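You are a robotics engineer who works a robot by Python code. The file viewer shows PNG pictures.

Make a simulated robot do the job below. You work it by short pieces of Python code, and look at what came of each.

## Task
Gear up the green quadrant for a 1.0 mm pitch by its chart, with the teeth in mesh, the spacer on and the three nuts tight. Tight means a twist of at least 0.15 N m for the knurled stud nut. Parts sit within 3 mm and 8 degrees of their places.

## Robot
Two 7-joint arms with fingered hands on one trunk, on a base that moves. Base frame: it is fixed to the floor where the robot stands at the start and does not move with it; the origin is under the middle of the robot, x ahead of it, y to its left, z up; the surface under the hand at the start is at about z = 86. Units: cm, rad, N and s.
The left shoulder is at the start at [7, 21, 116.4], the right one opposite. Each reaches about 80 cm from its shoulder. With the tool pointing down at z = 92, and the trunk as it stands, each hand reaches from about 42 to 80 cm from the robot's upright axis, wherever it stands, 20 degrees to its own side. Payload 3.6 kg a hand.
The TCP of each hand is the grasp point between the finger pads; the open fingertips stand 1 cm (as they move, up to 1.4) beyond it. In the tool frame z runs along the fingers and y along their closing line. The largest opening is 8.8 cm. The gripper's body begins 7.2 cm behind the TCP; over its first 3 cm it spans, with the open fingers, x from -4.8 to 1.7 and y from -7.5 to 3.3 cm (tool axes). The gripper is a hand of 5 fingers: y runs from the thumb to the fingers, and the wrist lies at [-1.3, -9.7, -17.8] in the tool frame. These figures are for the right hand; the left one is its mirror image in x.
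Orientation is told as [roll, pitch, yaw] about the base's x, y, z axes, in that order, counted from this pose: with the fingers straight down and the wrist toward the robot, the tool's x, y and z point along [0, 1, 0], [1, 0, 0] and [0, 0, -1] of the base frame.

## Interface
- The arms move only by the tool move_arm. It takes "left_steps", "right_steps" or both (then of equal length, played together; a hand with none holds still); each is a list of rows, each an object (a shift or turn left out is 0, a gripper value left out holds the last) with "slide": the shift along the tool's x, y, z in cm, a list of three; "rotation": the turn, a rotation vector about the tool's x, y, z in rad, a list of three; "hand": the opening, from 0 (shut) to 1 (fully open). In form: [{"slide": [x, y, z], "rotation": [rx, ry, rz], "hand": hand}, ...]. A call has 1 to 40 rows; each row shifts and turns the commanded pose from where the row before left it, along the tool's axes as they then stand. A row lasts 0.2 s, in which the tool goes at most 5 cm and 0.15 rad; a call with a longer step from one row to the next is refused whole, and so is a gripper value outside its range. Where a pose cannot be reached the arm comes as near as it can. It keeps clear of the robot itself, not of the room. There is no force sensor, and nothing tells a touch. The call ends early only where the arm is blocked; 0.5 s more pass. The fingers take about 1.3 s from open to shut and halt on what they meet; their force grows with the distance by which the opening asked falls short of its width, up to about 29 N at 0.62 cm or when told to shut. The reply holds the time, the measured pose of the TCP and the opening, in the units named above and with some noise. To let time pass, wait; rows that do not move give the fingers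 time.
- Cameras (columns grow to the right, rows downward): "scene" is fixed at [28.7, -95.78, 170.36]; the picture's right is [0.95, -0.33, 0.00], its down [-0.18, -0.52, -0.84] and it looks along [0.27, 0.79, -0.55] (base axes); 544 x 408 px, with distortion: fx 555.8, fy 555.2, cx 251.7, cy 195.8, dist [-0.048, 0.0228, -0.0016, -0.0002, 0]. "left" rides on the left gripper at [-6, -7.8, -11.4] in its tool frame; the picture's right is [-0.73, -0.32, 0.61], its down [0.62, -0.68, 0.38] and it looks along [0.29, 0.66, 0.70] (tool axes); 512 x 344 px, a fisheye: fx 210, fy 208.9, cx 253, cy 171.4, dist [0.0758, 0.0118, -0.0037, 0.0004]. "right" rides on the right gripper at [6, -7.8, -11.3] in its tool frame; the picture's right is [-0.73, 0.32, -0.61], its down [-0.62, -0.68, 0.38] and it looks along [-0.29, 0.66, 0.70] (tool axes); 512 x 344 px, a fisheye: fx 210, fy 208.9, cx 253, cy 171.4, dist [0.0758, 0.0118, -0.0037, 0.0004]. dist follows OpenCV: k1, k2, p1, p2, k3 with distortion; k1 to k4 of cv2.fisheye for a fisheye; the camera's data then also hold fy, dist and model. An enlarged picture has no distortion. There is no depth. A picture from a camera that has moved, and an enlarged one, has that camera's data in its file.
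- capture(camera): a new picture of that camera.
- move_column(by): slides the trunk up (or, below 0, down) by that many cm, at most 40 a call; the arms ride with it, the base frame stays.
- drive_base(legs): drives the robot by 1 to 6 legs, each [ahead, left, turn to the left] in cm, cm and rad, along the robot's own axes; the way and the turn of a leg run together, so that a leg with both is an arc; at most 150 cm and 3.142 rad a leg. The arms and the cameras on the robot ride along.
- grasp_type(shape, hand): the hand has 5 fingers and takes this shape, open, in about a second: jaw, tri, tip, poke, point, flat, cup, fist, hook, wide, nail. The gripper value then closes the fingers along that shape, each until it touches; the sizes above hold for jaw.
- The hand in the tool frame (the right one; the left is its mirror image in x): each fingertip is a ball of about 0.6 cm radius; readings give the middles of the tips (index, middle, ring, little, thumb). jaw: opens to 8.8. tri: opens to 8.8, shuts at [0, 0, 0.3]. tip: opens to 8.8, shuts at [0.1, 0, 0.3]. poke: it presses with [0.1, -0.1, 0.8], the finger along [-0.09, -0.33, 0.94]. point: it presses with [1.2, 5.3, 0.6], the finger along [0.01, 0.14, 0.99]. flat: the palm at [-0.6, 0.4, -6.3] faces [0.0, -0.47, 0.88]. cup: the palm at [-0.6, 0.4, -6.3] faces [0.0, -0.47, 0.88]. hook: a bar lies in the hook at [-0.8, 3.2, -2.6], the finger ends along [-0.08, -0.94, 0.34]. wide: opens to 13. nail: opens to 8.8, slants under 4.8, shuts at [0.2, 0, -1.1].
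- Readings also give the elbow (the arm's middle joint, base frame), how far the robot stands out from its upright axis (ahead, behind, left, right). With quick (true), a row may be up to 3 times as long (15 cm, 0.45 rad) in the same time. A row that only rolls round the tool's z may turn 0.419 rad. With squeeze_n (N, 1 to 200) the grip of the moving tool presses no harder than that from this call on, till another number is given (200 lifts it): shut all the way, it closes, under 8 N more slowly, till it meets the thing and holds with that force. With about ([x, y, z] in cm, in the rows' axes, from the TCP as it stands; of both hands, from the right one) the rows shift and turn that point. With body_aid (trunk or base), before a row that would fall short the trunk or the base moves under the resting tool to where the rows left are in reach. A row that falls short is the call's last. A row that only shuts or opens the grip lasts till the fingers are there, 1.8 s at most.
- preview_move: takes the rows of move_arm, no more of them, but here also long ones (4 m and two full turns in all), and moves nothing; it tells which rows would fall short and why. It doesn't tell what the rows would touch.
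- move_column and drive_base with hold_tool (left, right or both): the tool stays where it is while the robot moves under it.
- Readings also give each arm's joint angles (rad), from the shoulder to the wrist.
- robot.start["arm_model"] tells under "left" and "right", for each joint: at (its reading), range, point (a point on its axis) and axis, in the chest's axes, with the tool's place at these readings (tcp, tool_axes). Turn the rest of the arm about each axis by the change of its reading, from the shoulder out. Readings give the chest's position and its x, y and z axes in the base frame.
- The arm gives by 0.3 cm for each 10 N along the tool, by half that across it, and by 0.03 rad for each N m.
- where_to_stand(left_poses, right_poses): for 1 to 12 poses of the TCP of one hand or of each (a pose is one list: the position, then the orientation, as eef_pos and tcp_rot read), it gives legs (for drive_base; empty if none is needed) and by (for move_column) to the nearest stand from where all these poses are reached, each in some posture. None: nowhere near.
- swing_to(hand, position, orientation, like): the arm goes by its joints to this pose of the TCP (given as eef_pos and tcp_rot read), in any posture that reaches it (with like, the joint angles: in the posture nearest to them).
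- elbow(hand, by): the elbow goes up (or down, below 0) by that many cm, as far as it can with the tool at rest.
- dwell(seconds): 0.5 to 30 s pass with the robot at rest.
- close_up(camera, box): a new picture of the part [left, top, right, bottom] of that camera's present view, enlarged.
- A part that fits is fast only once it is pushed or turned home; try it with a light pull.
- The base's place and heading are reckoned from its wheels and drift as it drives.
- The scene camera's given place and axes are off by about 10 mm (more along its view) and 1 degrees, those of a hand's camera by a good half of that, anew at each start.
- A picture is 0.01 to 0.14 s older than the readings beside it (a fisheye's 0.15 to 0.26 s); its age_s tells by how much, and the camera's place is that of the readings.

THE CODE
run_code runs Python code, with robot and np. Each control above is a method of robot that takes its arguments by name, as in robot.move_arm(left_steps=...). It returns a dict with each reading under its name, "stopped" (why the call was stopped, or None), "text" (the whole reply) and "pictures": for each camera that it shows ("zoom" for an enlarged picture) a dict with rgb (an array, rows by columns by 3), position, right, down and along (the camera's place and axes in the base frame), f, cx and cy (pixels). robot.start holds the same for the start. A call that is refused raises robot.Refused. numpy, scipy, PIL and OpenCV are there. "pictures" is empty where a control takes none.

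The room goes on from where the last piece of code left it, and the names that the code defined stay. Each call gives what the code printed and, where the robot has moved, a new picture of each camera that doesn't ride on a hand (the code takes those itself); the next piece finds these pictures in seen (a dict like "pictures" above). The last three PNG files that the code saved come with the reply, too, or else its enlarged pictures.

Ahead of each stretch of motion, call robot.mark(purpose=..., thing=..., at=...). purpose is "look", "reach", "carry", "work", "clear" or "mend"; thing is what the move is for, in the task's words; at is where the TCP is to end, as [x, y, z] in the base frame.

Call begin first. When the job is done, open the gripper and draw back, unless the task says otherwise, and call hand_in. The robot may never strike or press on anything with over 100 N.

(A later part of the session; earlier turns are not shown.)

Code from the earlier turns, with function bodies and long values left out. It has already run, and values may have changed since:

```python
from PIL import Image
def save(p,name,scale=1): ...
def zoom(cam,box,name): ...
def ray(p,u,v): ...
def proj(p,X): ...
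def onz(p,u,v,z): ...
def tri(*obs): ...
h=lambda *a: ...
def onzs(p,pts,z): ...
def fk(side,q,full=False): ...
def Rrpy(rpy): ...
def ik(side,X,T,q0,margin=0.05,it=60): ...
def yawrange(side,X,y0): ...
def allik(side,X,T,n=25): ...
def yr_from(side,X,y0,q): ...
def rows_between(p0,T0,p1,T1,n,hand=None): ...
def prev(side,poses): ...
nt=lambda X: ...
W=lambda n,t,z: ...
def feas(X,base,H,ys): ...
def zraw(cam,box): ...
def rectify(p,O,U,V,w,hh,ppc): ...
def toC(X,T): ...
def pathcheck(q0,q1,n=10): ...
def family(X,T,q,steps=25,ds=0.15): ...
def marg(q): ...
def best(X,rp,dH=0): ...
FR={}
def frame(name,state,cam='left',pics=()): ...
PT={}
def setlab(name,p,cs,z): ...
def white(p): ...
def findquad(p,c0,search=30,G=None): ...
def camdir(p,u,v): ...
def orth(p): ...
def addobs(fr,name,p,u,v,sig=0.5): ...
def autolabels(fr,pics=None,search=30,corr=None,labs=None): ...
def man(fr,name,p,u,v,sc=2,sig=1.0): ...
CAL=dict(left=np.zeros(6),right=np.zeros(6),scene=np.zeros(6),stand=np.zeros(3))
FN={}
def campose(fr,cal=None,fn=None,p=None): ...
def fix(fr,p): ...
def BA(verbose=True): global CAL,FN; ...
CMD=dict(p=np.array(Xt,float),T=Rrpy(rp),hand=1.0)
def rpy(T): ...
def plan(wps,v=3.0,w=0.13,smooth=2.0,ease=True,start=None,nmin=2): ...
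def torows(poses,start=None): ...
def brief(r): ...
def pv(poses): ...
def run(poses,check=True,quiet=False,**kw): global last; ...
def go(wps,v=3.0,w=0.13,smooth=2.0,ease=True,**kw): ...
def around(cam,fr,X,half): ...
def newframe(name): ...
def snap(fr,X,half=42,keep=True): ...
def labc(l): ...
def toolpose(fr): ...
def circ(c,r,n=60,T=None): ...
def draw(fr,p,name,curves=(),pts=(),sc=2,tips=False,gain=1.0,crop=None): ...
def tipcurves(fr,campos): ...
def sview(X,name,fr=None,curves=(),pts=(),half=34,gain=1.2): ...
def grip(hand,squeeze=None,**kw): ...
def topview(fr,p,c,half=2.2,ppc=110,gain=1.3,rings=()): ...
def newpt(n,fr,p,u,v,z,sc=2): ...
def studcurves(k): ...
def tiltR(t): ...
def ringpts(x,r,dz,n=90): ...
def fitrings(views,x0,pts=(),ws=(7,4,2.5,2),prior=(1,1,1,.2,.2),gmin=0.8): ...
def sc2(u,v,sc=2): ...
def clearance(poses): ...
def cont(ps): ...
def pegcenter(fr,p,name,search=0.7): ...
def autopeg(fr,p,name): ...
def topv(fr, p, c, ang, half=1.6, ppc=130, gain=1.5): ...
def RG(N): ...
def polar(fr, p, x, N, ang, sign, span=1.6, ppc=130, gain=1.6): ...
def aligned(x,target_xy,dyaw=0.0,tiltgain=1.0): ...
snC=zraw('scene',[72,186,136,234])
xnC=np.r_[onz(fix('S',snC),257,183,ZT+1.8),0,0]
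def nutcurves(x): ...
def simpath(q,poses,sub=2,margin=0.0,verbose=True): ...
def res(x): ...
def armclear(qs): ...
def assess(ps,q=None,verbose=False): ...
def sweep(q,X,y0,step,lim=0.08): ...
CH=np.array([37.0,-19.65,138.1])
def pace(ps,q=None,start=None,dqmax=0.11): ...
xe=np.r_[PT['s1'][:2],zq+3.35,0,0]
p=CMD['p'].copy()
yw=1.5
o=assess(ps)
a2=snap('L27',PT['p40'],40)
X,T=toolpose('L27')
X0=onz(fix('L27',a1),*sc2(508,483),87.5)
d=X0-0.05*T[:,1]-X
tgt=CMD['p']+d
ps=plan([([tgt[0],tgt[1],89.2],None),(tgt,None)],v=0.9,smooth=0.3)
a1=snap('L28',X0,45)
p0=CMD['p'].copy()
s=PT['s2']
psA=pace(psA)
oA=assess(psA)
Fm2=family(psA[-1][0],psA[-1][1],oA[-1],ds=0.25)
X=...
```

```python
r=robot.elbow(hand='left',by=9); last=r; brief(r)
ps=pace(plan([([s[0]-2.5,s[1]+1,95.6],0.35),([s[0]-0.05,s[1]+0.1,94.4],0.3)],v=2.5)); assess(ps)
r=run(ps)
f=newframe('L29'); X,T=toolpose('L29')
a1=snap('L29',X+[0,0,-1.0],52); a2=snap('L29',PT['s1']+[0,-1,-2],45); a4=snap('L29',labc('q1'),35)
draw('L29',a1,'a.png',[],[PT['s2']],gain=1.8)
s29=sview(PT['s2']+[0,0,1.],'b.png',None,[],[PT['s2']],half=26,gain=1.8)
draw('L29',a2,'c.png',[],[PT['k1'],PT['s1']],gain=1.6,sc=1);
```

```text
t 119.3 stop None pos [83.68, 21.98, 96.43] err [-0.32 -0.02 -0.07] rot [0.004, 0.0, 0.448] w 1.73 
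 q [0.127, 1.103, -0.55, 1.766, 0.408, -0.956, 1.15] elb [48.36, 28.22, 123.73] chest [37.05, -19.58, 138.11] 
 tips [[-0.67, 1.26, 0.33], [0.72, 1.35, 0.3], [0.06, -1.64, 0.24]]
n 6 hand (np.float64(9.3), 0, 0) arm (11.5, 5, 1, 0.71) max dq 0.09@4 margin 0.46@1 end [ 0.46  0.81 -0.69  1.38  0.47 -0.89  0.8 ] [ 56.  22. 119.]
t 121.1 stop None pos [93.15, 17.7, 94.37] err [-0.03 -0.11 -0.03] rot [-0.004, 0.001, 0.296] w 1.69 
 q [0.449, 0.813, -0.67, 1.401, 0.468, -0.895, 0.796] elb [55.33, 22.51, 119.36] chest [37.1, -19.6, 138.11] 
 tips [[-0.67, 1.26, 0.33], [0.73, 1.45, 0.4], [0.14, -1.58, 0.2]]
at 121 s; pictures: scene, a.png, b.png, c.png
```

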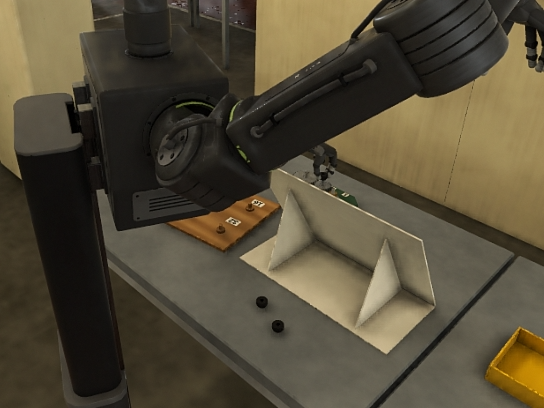

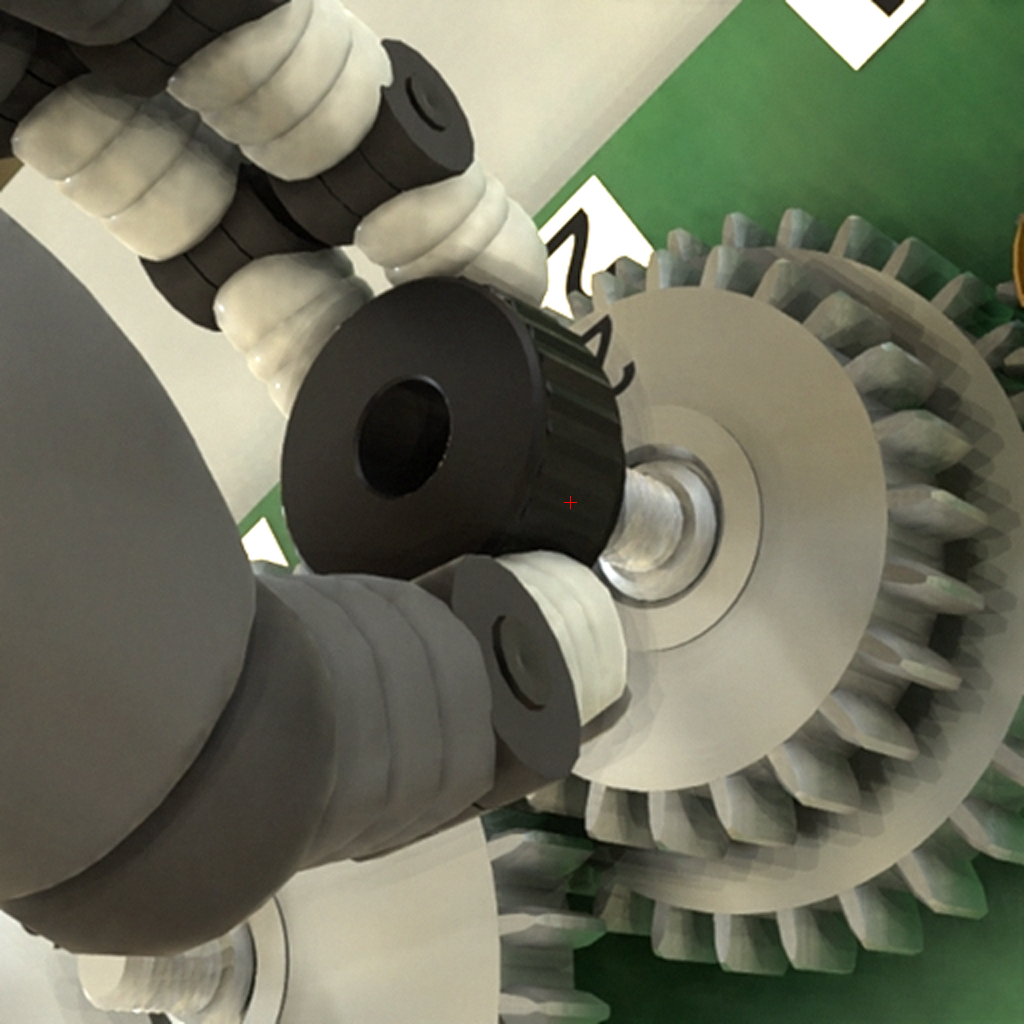

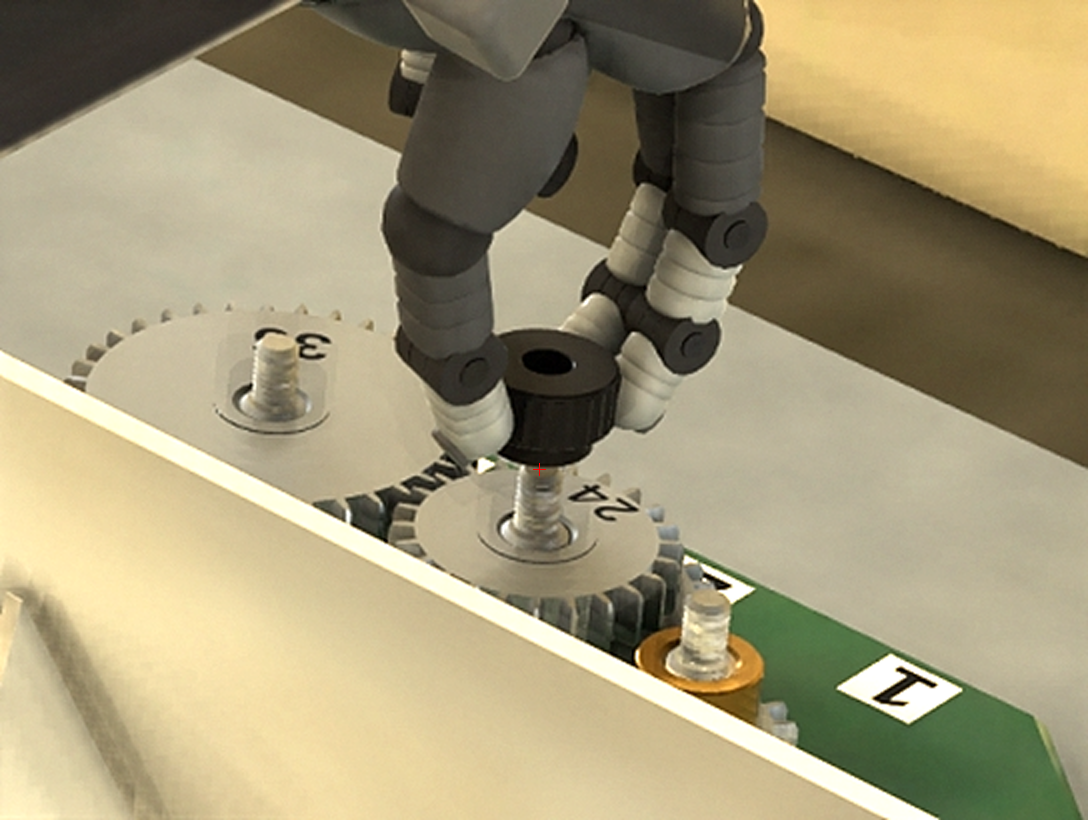

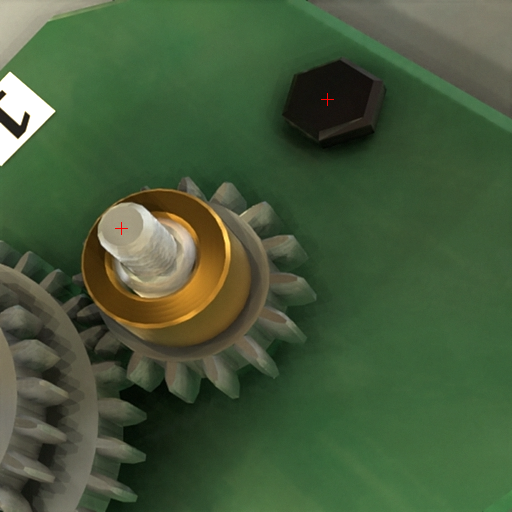

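```python
print(autolabels('L29',pics=[a4],search=25,corr=lambda p:fix('L29',p),labs=['q1']))
man('L29','s1',a2,122,225,sc=1);man('L29','k1',a2,329,95,sc=1);man('L29','q2_0',a1,594,174,sig=0.7)
BA(False);print(FN['L29'],CAL['left'],PT['s2']);zq=PT['q1_0'][2];X,T=toolpose('L29')
X0,e=tri((fix('L29',a1),*sc2(404,436)),(fix('S',s29),*sc2(548,362)));print(X0,e)
RN=[(0.44,0,1),(1.23,-0.06,1)]
x2=fitrings([('L29',a1,RN),('S',s29,RN)],np.r_[X0,0,0],ws=(4,3,2,1.5),prior=(1,1,1,.05,.05),gmin=1.5)
print('offset',x2[:3]-PT['s2'],'tcp',X,CMD['p'])
NC=lambda x:[ringpts(x,0.44,0,24),ringpts(x,1.23,-0.06,50),ringpts(x,1.26,-1.05,50),ringpts(x,0.9,-1.55,40)]
im=np.hstack([draw('L29',a1,None,NC(x2)+studcurves('s2')[:2],gain=2.2,crop=(230,220,790,720)),draw('S',s29,None,NC(x2),[PT['s2'],[*PT['s2'][:2],x2[2]]],sc=4,gain=2.2,crop=(850,620,1350,1120))]);Image.fromarray(im).save('a.png')
```

```text
{'q1': 4}
[-0.028  0.034 -0.02   0.001 -0.    -0.   ] [-0.122  0.031  0.518 -0.006 -0.003  0.007] [93.24  17.707 92.513]
[93.24 17.78 94.65] [0.0, 0.0]
fit [93.24  17.801 94.65   0.007  0.005] inl 228 / 260
offset [0.    0.094 2.137] tcp [93.122 17.734 94.35 ] [93.185 17.807 94.4  ]
at 121 s; pictures: a.png
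```

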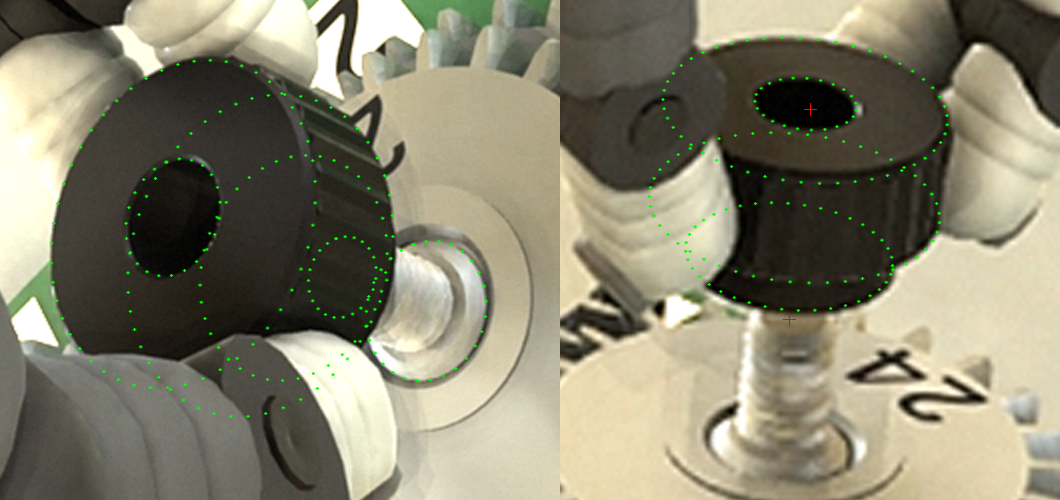

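```python
pa,Ta=aligned(x2,PT['s2'],0.0,0.7)
ps=plan([(pa+[0,0,-0.3],Ta)],v=0.4,w=0.05,ease=False,nmin=1)
ps+=plan([(pa+[0,0,-0.9],Ta)],v=0.25,ease=False,start=cont(ps))
r=run(ps)
def nutfit(k,z0,name='a.png',hand=True,show=True,fr=None,ws=(8,5,3,2)):
    sp=around('scene','S',PT[k]+[0,0,0.7],26)
    x0=np.r_[PT[k][:2],z0,0,0]
    x=fitrings([('S',sp,RN)],x0,ws=ws,prior=(.004,.004,1,.003,.003),gmin=1.5)
    print('nut top above stud tip %.3f  gap to seat %.3f'%(x[2]-PT[k][2],x[2]-1.55-(PT['q1_0'][2]+3.37)))
    if show:
        u,v=(proj(fix('S',sp),x[:3])+.5)*4; u=int(u);v=int(v)
        im=draw('S',sp,None,NC(x)[:2],sc=4,gain=2.2,crop=(u-280,v-200,u+280,v+312))
        if fr:
            hp=snap(fr,x[:3]-[0,0,0.5],42,keep=False); FR[fr]['nut']=hp
            im=np.hstack([draw(fr,hp,None,[],sc=1,gain=2.4),im])
        Image.fromarray(im).save(name)
    return x
newframe('L30'); x=nutfit('s2',93.85,fr='L30')
```

```text
t 122.3 stop None pos [93.13, 17.62, 93.38] err [-0.06 -0.09 -0.12] rot [-0.003, 0.001, 0.298] w 1.69 
 q [0.443, 0.798, -0.672, 1.375, 0.454, -0.871, 0.798] elb [55.37, 21.72, 118.56] chest [37.12, -19.62, 138.21] 
 tips [[-0.69, 1.33, 0.4], [0.73, 1.45, 0.4], [0.04, -1.58, 0.17]]
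fit [93.227 17.708 93.777  0.001  0.002] inl 137 / 156
nut top above stud tip 1.264  gap to seat 0.936
at 122 s; pictures: scene, a.png
```

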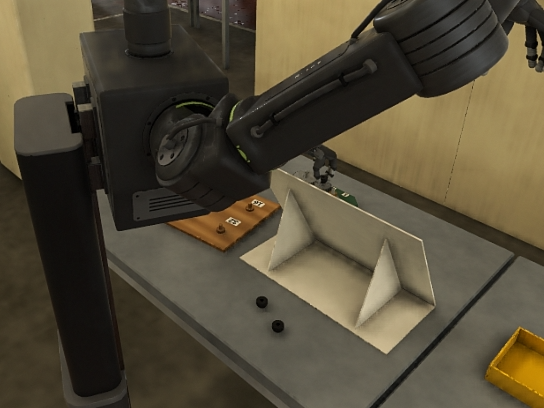

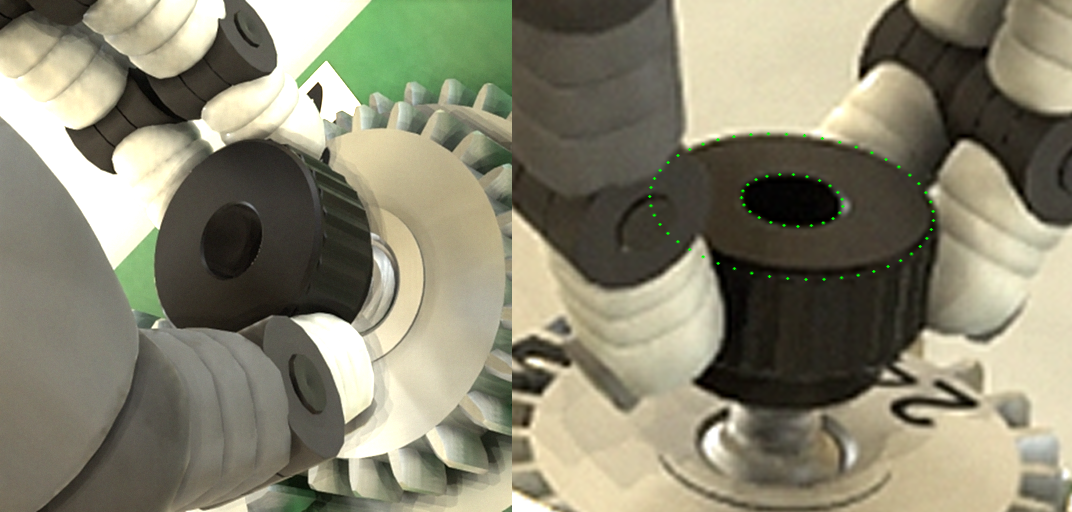

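```python
p=CMD['p'].copy()
r=run(plan([(p-[0,0,0.45],None)],v=0.23,ease=False))
newframe('L31'); x=nutfit('s2',93.5,fr='L31',ws=(12,8,5,3,2))
```

```text
t 123.0 stop None pos [93.15, 17.59, 93.15] err [-0.04 -0.12  0.1 ] rot [-0.001, -0.001, 0.298] w 1.69 
 q [0.443, 0.791, -0.674, 1.361, 0.449, -0.862, 0.796] elb [55.48, 21.5, 118.33] chest [37.19, -19.65, 138.14] 
 tips [[-0.79, 1.3, 0.36], [0.73, 1.45, 0.4], [0.04, -1.58, 0.17]]
fit [93.262 17.707 93.446  0.028 -0.017] inl 145 / 156
nut top above stud tip 0.933  gap to seat 0.605
at 123 s; pictures: scene, a.png
```

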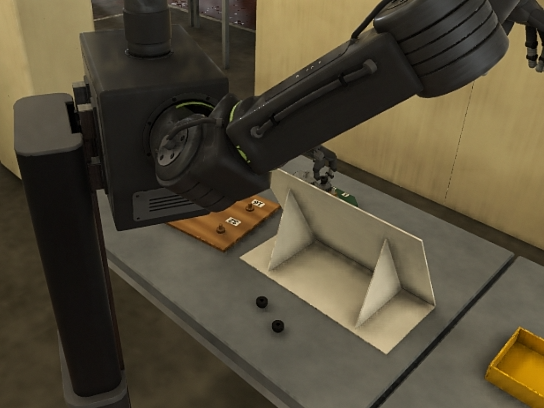

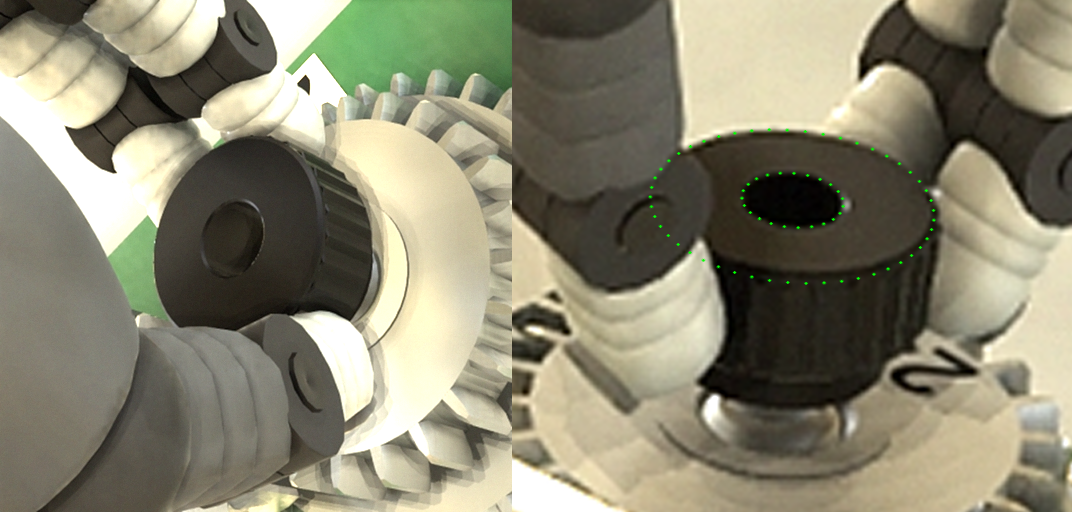

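```python
robot.mark(purpose="work",thing="knurled nut on stud 2",at=[float(v) for v in CMD['p']])
OFF=np.array([0.02,0.13,0.0])   # nut axis in the tool frame
AX=CMD['p']+CMD['T']@OFF        # commanded place of that axis point
def turnposes(ax,y0,y1,z0,z1,hand,w=0.14,h0=None):
    n=int(np.ceil(abs(y1-y0)/w)); wv=np.ones(n+1); wv[0]=0.55; wv[-1]=0.45; u=np.cumsum(wv)/wv.sum(); o=[]
    for s in u:
        T=Rrpy([0,0,y0+(y1-y0)*s]); o.append((np.array([ax[0],ax[1],z0+(z1-z0)*s])-T@OFF,T,hand))
    return o
z=CMD['p'][2]
ps=turnposes(AX,0.3,-0.9,z,z-0.04,0.0); assess(ps)
r=run(ps)
newframe('L32'); x=nutfit('s2',93.4,fr='L32')
```

```text
n 10 hand (np.float64(10.6), 2, 0) arm (11.4, 0, 1, 0.71) max dq 0.29@4 margin 0.42@9 end [ 0.73  0.72 -0.77  0.75  1.71 -0.99 -1.33] [ 62.  20. 121.]
t 125.5 stop None pos [93.14, 17.76, 93.03] err [-0.07 -0.1   0.02] rot [-0.002, 0.0, -0.9] w 1.78 
 q [0.71, 0.733, -0.752, 0.789, 1.689, -0.995, -1.312] elb [60.97, 20.44, 121.36] chest [37.23, -19.68, 138.13] 
 tips [[-0.89, 1.35, 0.27], [0.73, 1.45, 0.4], [0.04, -1.58, 0.17]]
fit [93.261 17.707 93.426  0.024 -0.018] inl 142 / 155
nut top above stud tip 0.913  gap to seat 0.585
at 125 s; pictures: scene, a.png
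```

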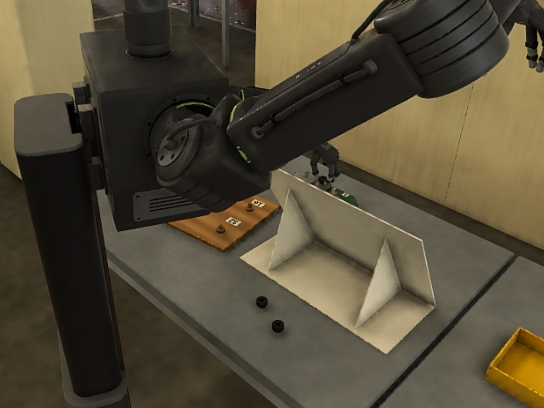

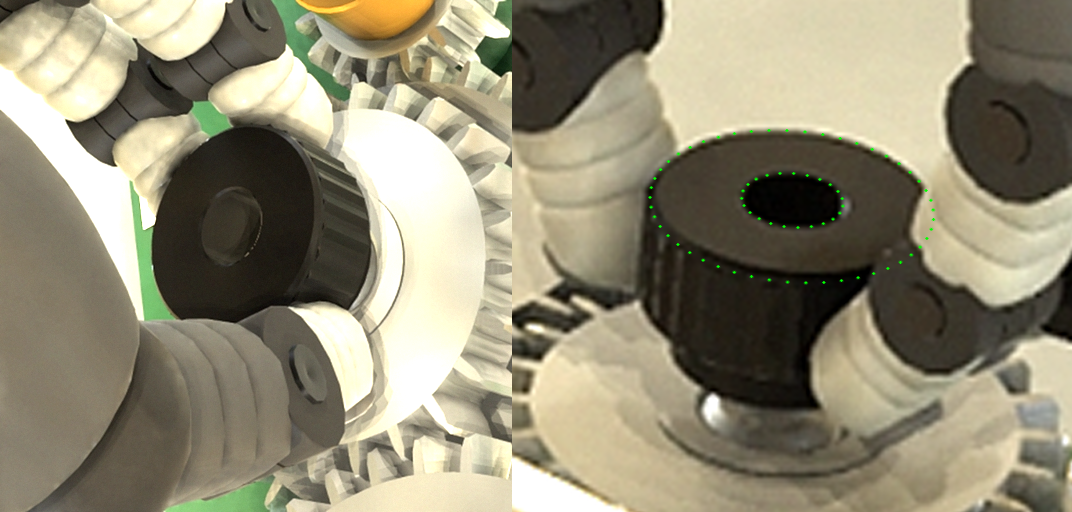

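```python
def stroke(ax,ynow,y0,y1,zg,zend,opening=0.42,w=0.14,wb=0.19):
    z=CMD['p'][2]
    ps=[(CMD['p'].copy(),CMD['T'],opening)]
    ps+=turnposes(ax,ynow,y0,z,zg,opening,wb)
    ps+=[(ps[-1][0].copy(),ps[-1][1],0.0)]
    ps+=turnposes(ax,y0,y1,zg,zend,0.0,w)
    return ps
z=CMD['p'][2]
ps=stroke(AX,-0.9,0.85,-0.9,z+0.05,z-0.08); assess(ps)
r=run(ps)
newframe('L33'); x=nutfit('s2',93.4,fr='L33')
```

```text
n 27 hand (np.float64(10.6), 20, 0) arm (7.5, 12, 1, 0.57) max dq 0.39@4 margin 0.19@11 end [ 0.74  0.73 -0.82  0.74  1.74 -0.98 -1.34] [ 62.  20. 122.]
t 133.8 stop None pos [93.15, 17.75, 92.85] err [-0.06 -0.11 -0.08] rot [0.003, -0.003, -0.902] w 1.94 
 q [0.731, 0.737, -0.806, 0.771, 1.737, -0.976, -1.333] elb [61.53, 20.36, 121.75] chest [37.06, -19.68, 138.25] 
 tips [[-0.73, 1.43, 0.27], [0.8, 1.41, 0.29], [-0.08, -1.57, 0.25]]
fit [93.266 17.707 93.39   0.031 -0.015] inl 152 / 166
nut top above stud tip 0.877  gap to seat 0.549
at 134 s; pictures: scene, a.png
```

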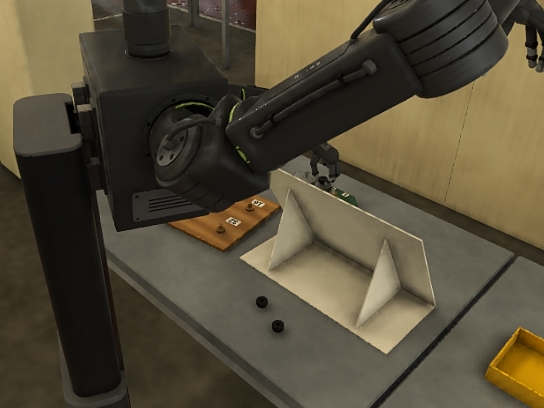

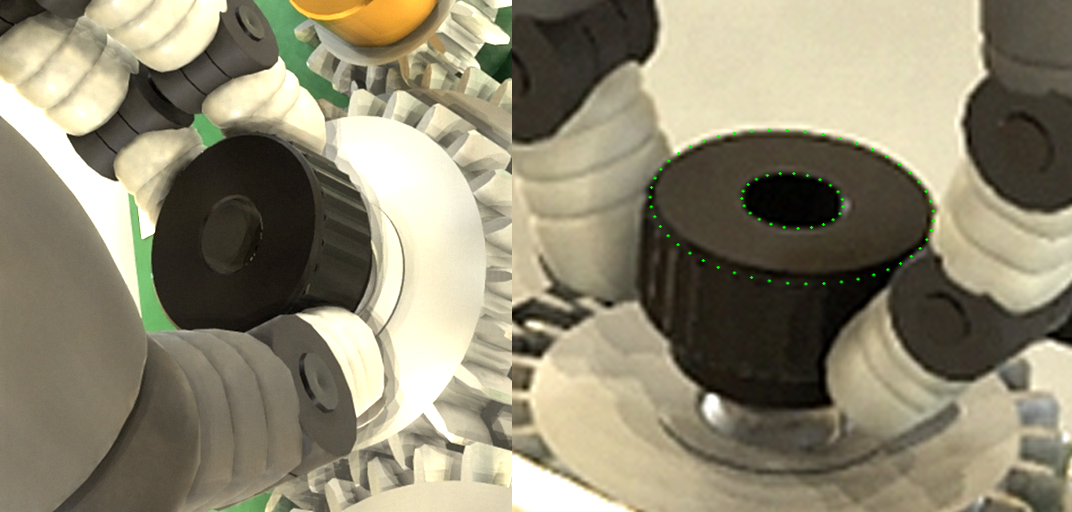

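```python
HR=0.65; TH=np.array([0.03,-3.45,0.0])   # roll opening, thumb tip in the tool frame
def thumbpose(ax,yaw,rho,phi,z,hand=HR):
    T=Rrpy([0,0,yaw]); th=np.array([0.03,-(0.62+4.36*hand),0])
    return (np.array([ax[0]+rho*np.cos(phi),ax[1]+rho*np.sin(phi),z])-T@th,T,hand)
def orbit(ax,yaw,phi0,turns,z0,rho=1.75,rows=16,rho0=None,lead=0.18):
    n=int(round(turns*rows)); o=[]
    for i in range(1,n+1):
        r_=rho if rho0 is None else rho+(rho0-rho)*max(0,1-i/2.5)
        o.append(thumbpose(ax,yaw,r_,phi0-2*np.pi*i/rows,z0-lead*i/rows))
    return o
def toroll(ax,ynow,yaw,z,w=0.17):
    ps=[(CMD['p'].copy(),CMD['T'],0.42)]
    n=int(np.ceil(abs(yaw-ynow)/w)); z0=CMD['p'][2]
    for i in range(1,n+1):
        s=i/n; y=ynow+(yaw-ynow)*s; hd=0.42+(HR-0.42)*max(0,(s-0.4)/0.6)
        ps.append(thumbpose(ax,y,2.55-0.2*s,y+np.pi,z0+(z-z0)*s,hd))
    return ps
YR=0.3; zr=93.2
ps=toroll(AX,-0.9,YR,zr)+orbit(AX,YR,YR+np.pi,1.0,zr,rho0=2.35); assess(ps)
r=run(ps)
newframe('L34'); x=nutfit('s2',93.25,fr='L34',ws=(12,8,5,3,2))
```

```text
n 25 hand (np.float64(11.0), 5, 0) arm (11.2, 21, 1, 0.57) max dq 0.35@5 margin 0.43@0 end [ 0.58  0.79 -0.84  1.24  0.52 -0.8   0.82] [ 58.  22. 120.]
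t 140.8 stop None pos [94.94, 18.2, 93.05] err [-0.   -0.04  0.03] rot [0.002, 0.002, 0.302] w 5.59 
 q [0.599, 0.82, -0.887, 1.271, 0.518, -0.805, 0.862] elb [57.87, 22.21, 120.79] chest [37.1, -19.67, 138.12] 
 tips [[-0.71, 3.39, 0.29], [0.74, 3.53, 0.26], [0.05, -3.53, 0.19]]
fit [93.26  17.707 93.388  0.027 -0.019] inl 132 / 160
nut top above stud tip 0.875  gap to seat 0.547
at 141 s; pictures: scene, a.png
```

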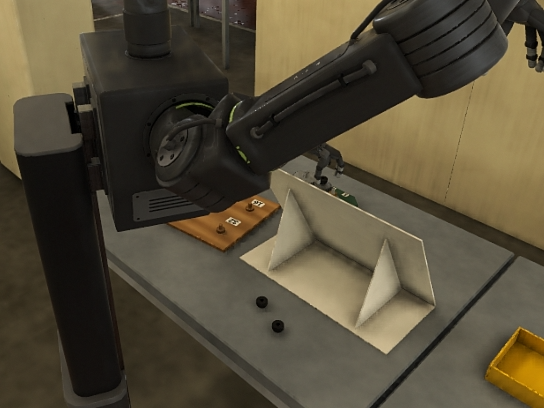

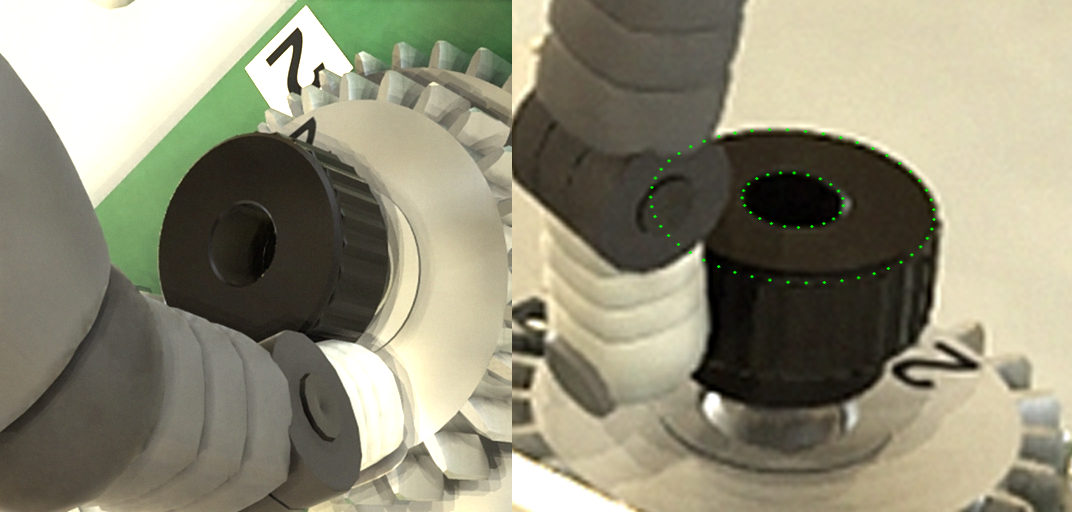

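```python
ps=orbit(AX,YR,YR+np.pi,1.0,93.12,rho=1.48,rho0=1.75); assess(ps)
r=run(ps)
newframe('L35'); x=nutfit('s2',93.3,fr='L35',ws=(12,8,5,3,2))
```

```text
n 16 hand (np.float64(13.1), 14, 8) arm (11.5, 12, 1, 0.57) max dq 0.04@0 margin 0.62@13 end [ 0.61  0.8  -0.89  1.22  0.54 -0.78  0.84] [ 58.  22. 120.]
t 144.6 stop None pos [95.25, 18.26, 93.01] err [ 0.05 -0.06  0.07] rot [0.002, 0.002, 0.304] w 5.94 
 q [0.6, 0.805, -0.873, 1.248, 0.518, -0.803, 0.845] elb [58.05, 21.87, 120.54] chest [37.05, -19.69, 138.12] 
 tips [[-0.71, 3.39, 0.29], [0.74, 3.53, 0.26], [0.3, -3.71, 0.19]]
fit [93.268 17.707 93.342  0.021 -0.021] inl 105 / 149
nut top above stud tip 0.829  gap to seat 0.501
at 145 s; pictures: scene, a.png
```

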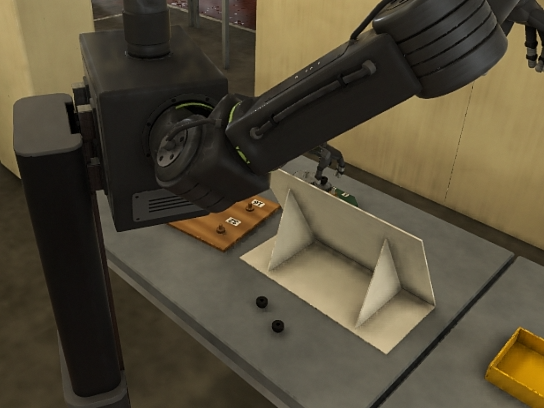

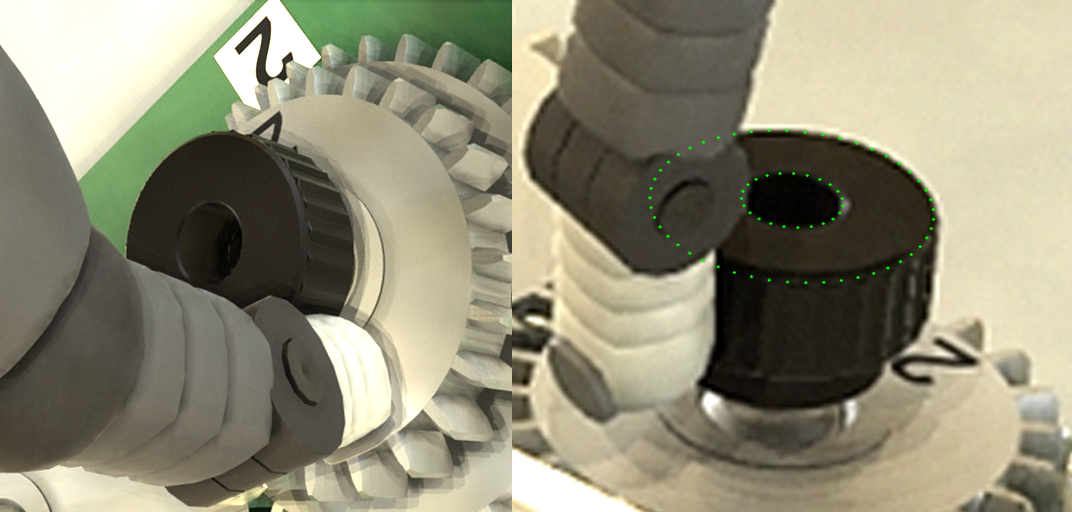

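```python
ps=orbit(AX,YR,YR+np.pi,1.0,93.06,rho=1.22,rho0=1.48); assess(ps)
r=run(ps)
newframe('L36'); x=nutfit('s2',93.25,fr='L36',ws=(12,8,5,3,2))
```

```text
n 16 hand (np.float64(13.3), 14, 8) arm (11.6, 11, 1, 0.43) max dq 0.03@0 margin 0.63@13 end [ 0.61  0.79 -0.88  1.21  0.54 -0.78  0.82] [ 59.  22. 120.]
t 148.4 stop None pos [95.27, 18.14, 93.04] err [-0.18 -0.26  0.16] rot [0.002, 0.002, 0.304] w 5.73 
 q [0.599, 0.796, -0.86, 1.241, 0.518, -0.805, 0.833] elb [58.08, 21.93, 120.0] chest [37.03, -19.64, 138.0] 
 tips [[-0.71, 3.39, 0.29], [0.74, 3.53, 0.26], [-0.08, -3.77, 0.16]]
fit [93.259 17.707 93.257  0.021 -0.026] inl 98 / 116
nut top above stud tip 0.744  gap to seat 0.416
at 149 s; pictures: scene, a.png
```

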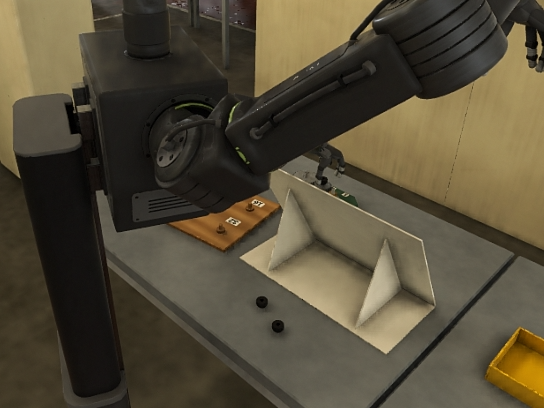

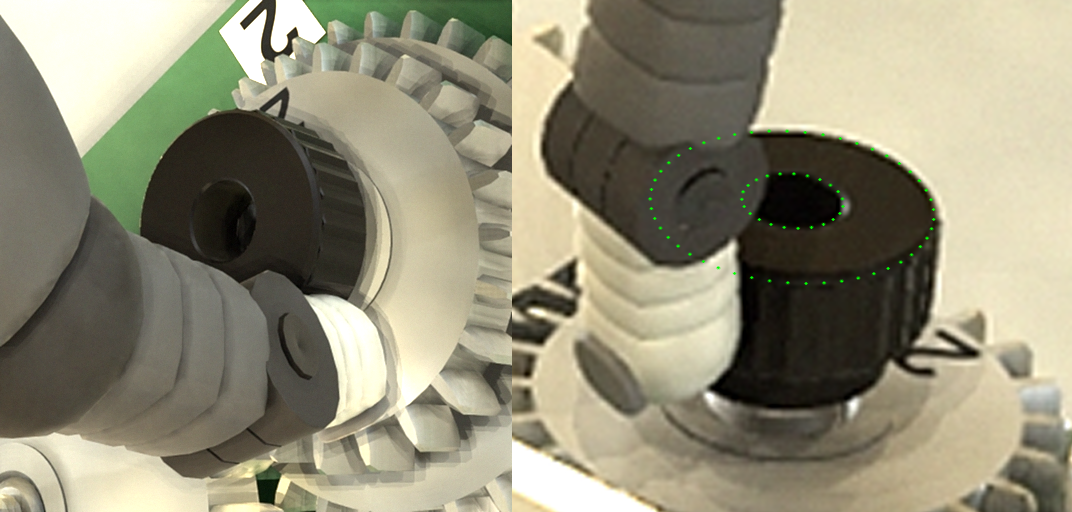

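```python
AXR=AX-0.13*np.array([np.cos(YR),np.sin(YR),0])
ps=orbit(AXR,YR,YR+np.pi,2.0,92.98,rho=1.22,lead=0.1); assess(ps)
r=run(ps)
newframe('L37'); x=nutfit('s2',93.07,fr='L37',ws=(12,8,5,3,2))
```

```text
n 32 hand (np.float64(13.2), 30, 8) arm (11.5, 28, 1, 0.57) max dq 0.03@0 margin 0.62@13 end [ 0.6   0.79 -0.87  1.21  0.53 -0.78  0.82] [ 58.  22. 120.]
t 156.0 stop None pos [95.35, 18.12, 92.63] err [ 0.03 -0.24 -0.15] rot [0.002, 0.002, 0.304] w 5.92 
 q [0.606, 0.798, -0.88, 1.234, 0.518, -0.796, 0.845] elb [58.33, 21.76, 120.24] chest [37.12, -19.64, 137.96] 
 tips [[-0.71, 3.39, 0.29], [0.74, 3.53, 0.26], [0.13, -3.74, 0.19]]
fit [93.261 17.707 93.13   0.018 -0.027] inl 107 / 128
nut top above stud tip 0.617  gap to seat 0.289
at 156 s; pictures: scene, a.png
```

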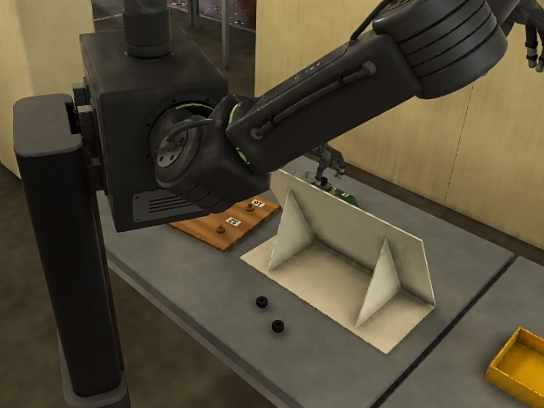

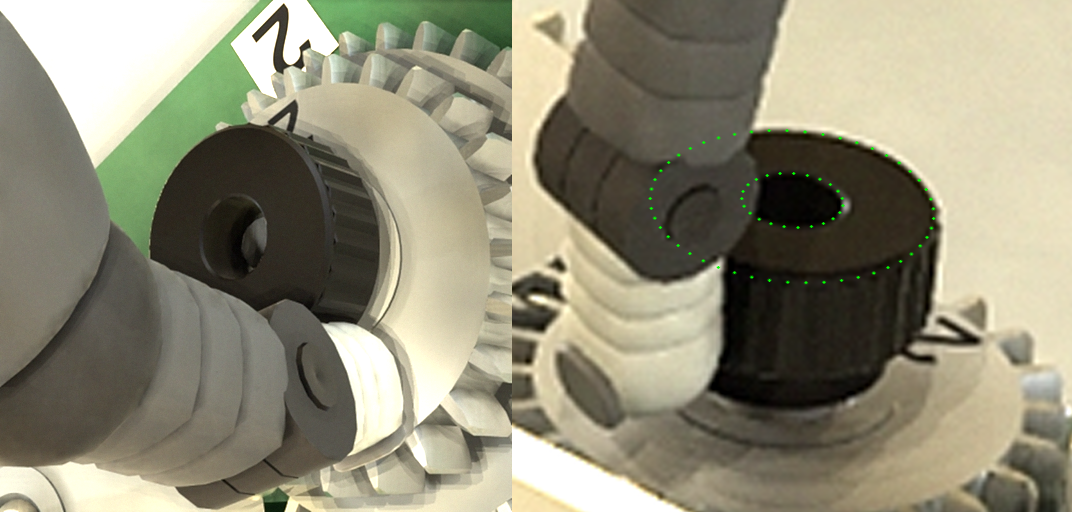

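```python
AXR=AX-0.02*np.array([np.cos(YR),np.sin(YR),0])
ps=orbit(AXR,YR,YR+np.pi,3.0,92.82,rho=1.22,lead=0.05,rows=13)
r=run(ps)
newframe('L38'); x=nutfit('s2',92.92,fr='L38',ws=(12,8,5,3,2))
```

```text
t 164.6 stop None pos [95.35, 18.12, 92.78] err [-0.08 -0.27  0.11] rot [0.002, 0.002, 0.304] w 5.75 
 q [0.606, 0.792, -0.876, 1.225, 0.52, -0.792, 0.838] elb [58.09, 21.68, 120.41] chest [37.2, -19.74, 138.11] 
 tips [[-0.71, 3.39, 0.29], [0.74, 3.53, 0.26], [-0.25, -3.77, 0.27]]
fit [93.24  17.707 92.911 -0.001 -0.097] inl 85 / 104
nut top above stud tip 0.398  gap to seat 0.070
at 165 s; pictures: scene, a.png
```

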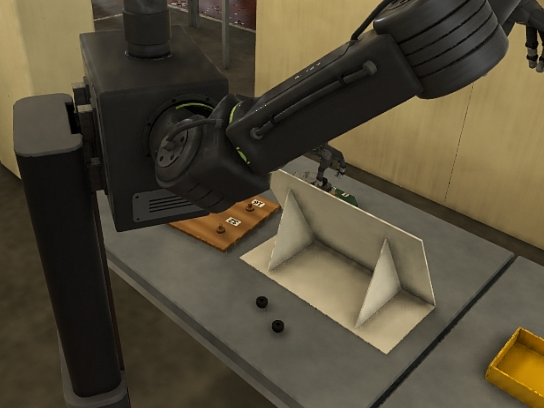

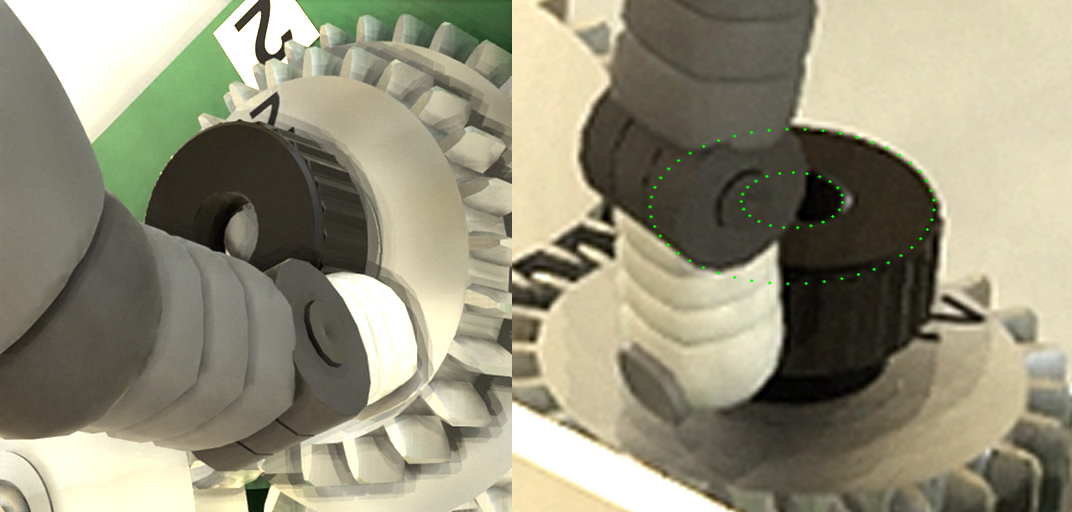

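```python
def fromroll(ax,yaw,y0,z,w=0.15):
    n=max(4,int(np.ceil(abs(y0-yaw)/w))); z0=CMD['p'][2]; ps=[thumbpose(ax,yaw,2.1,yaw+np.pi,z0)]
    for i in range(1,n+1):
        s=i/n; y=yaw+(y0-yaw)*s; hd=HR+(0.42-HR)*min(1,s*1.3); T=Rrpy([0,0,y])
        pth=thumbpose(ax,y,2.35+0.23*s,y+np.pi,z0+(z-z0)*s,hd)[0]; pg=np.array([ax[0],ax[1],z])-T@OFF
        ps.append((pth if i<n else pg,T,hd))
    return ps
zg=92.68
ps=fromroll(AX,YR,0.8,zg); ps+=[(ps[-1][0].copy(),ps[-1][1],0.0)]
ps+=turnposes(AX,0.8,-0.85,zg,zg-0.03,0.0); assess(ps)
r=run(ps,squeeze_n=20)
newframe('L39'); x=nutfit('s2',92.9,fr='L39',ws=(6,4,3,2))
```

```text
n 19 hand (np.float64(10.4), 12, 0) arm (8.3, 5, 1, 0.57) max dq 0.35@14 margin 0.25@4 end [ 0.76  0.76 -0.92  0.78  1.82 -0.9  -1.29] [ 61.  21. 122.]
t 170.1 stop None pos [92.94, 17.25, 92.49] err [-0.26 -0.6  -0.16] rot [-0.006, -0.005, -0.858] w 1.12 
 q [0.745, 0.768, -0.911, 0.808, 1.812, -0.908, -1.278] elb [61.08, 21.01, 122.17] chest [37.01, -19.95, 138.17] 
 tips [[-0.56, 0.79, 0.19], [0.73, 1.24, 0.31], [-1.17, 0.09, -0.27]]
fit [93.256 17.707 92.948  0.046 -0.002] inl 95 / 106
nut top above stud tip 0.435  gap to seat 0.107
at 170 s; pictures: scene, a.png
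```

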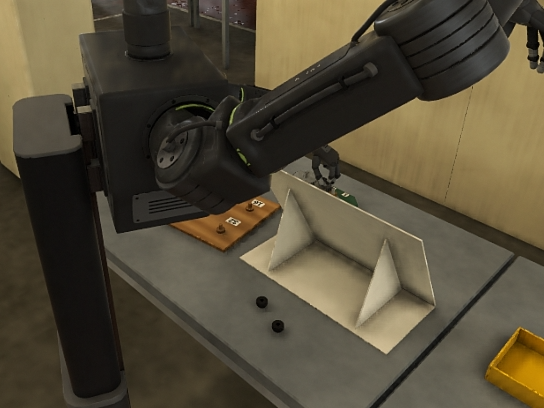

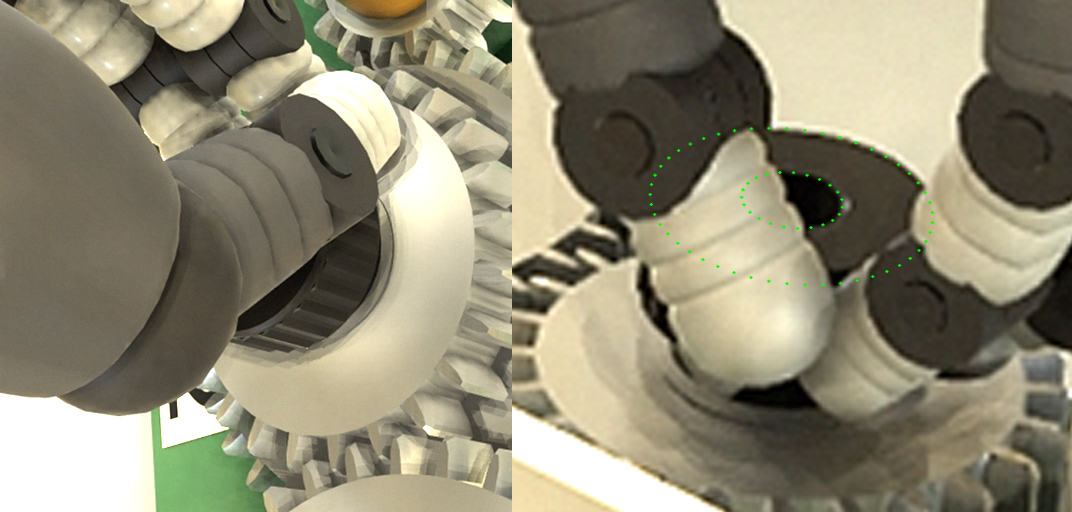

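```python
p=CMD['p'].copy();T=CMD['T']
r=run([(p-0.3*T[:,0],T,0.45),(p,T,0.45)],check=False)
newframe('L40'); x=nutfit('s2',92.9,fr='L40',ws=(6,4,3,2))
```

```text
t 171.0 stop None pos [93.46, 16.67, 93.18] err [ 0.26 -1.18  0.53] rot [-0.003, -0.006, -0.854] w 3.72 
 q [0.749, 0.773, -0.911, 0.826, 1.805, -0.901, -1.255] elb [60.81, 21.24, 122.09] chest [37.19, -20.26, 138.21] 
 tips [[-0.71, 2.59, 0.3], [0.72, 2.59, 0.3], [-1.21, -1.03, -0.14]]
fit [93.256 17.706 92.951  0.022 -0.021] inl 111 / 127
nut top above stud tip 0.438  gap to seat 0.110
at 171 s; pictures: scene, a.png
```

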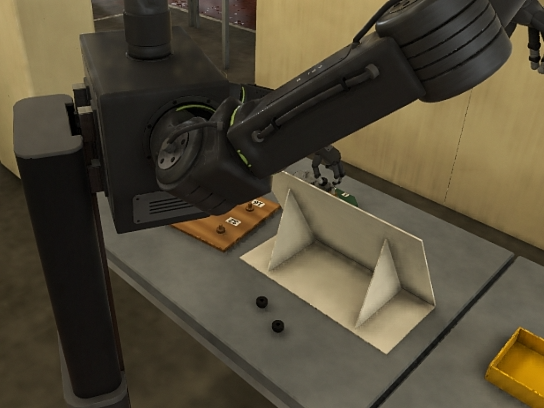

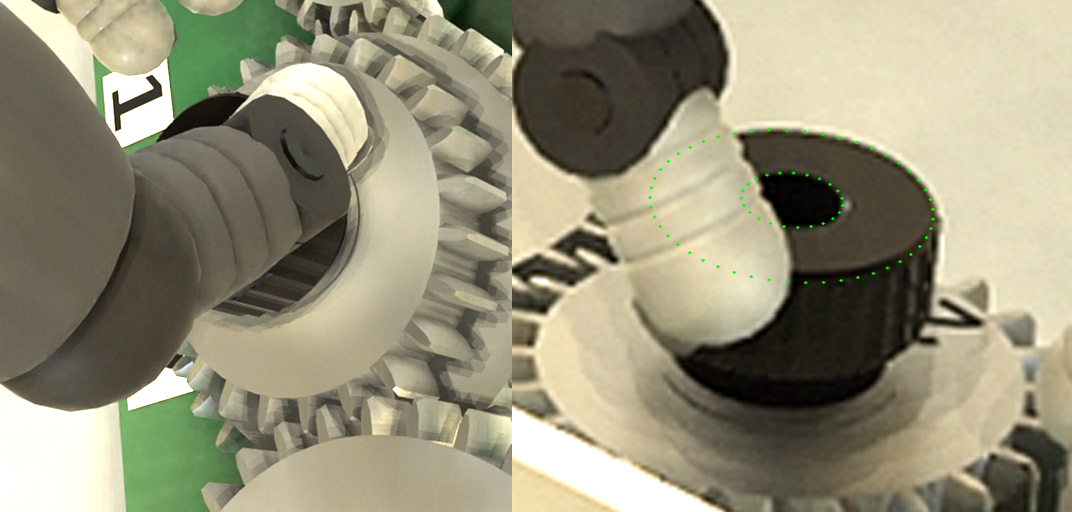

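```python
robot.mark(purpose="clear",thing="knurled nut on stud 2",at=[float(v) for v in CMD['p']+[0,0,2.6]])
p=CMD['p'].copy();T=CMD['T'];ex=T[:,0];up=np.array([0,0,1.])
r=run([(p-0.5*ex+0.2*up,T,0.36),(p-1.0*ex+0.6*up,T,0.36),(p-1.4*ex+1.1*up,T,0.36),(p-1.6*ex+1.8*up,T,0.4),(p-1.7*ex+2.7*up,T,0.45)],check=False)
newframe('L41'); x=nutfit('s2',92.9,fr='L41',ws=(6,4,3,2))
s41=sview(PT['s2'],'b.png',None,[],[PT['s1'],PT['s3']]+[PT[f'q1_{i}'] for i in range(4)],half=26,gain=1.6)
```

```text
t 172.5 stop None pos [91.72, 16.53, 95.35] err [-0.21 -0.2  -0.  ] rot [-0.003, 0.0, -0.854] w 3.79 
 q [0.726, 0.901, -0.967, 1.065, 1.789, -0.853, -1.098] elb [58.87, 23.96, 123.65] chest [37.05, -19.65, 138.26] 
 tips [[-0.7, 2.47, 0.36], [0.72, 2.49, 0.26], [0.0, -2.6, 0.33]]
fit [93.264 17.707 92.948  0.027 -0.017] inl 141 / 158
nut top above stud tip 0.435  gap to seat 0.107
at 172 s; pictures: scene, a.png, b.png
```

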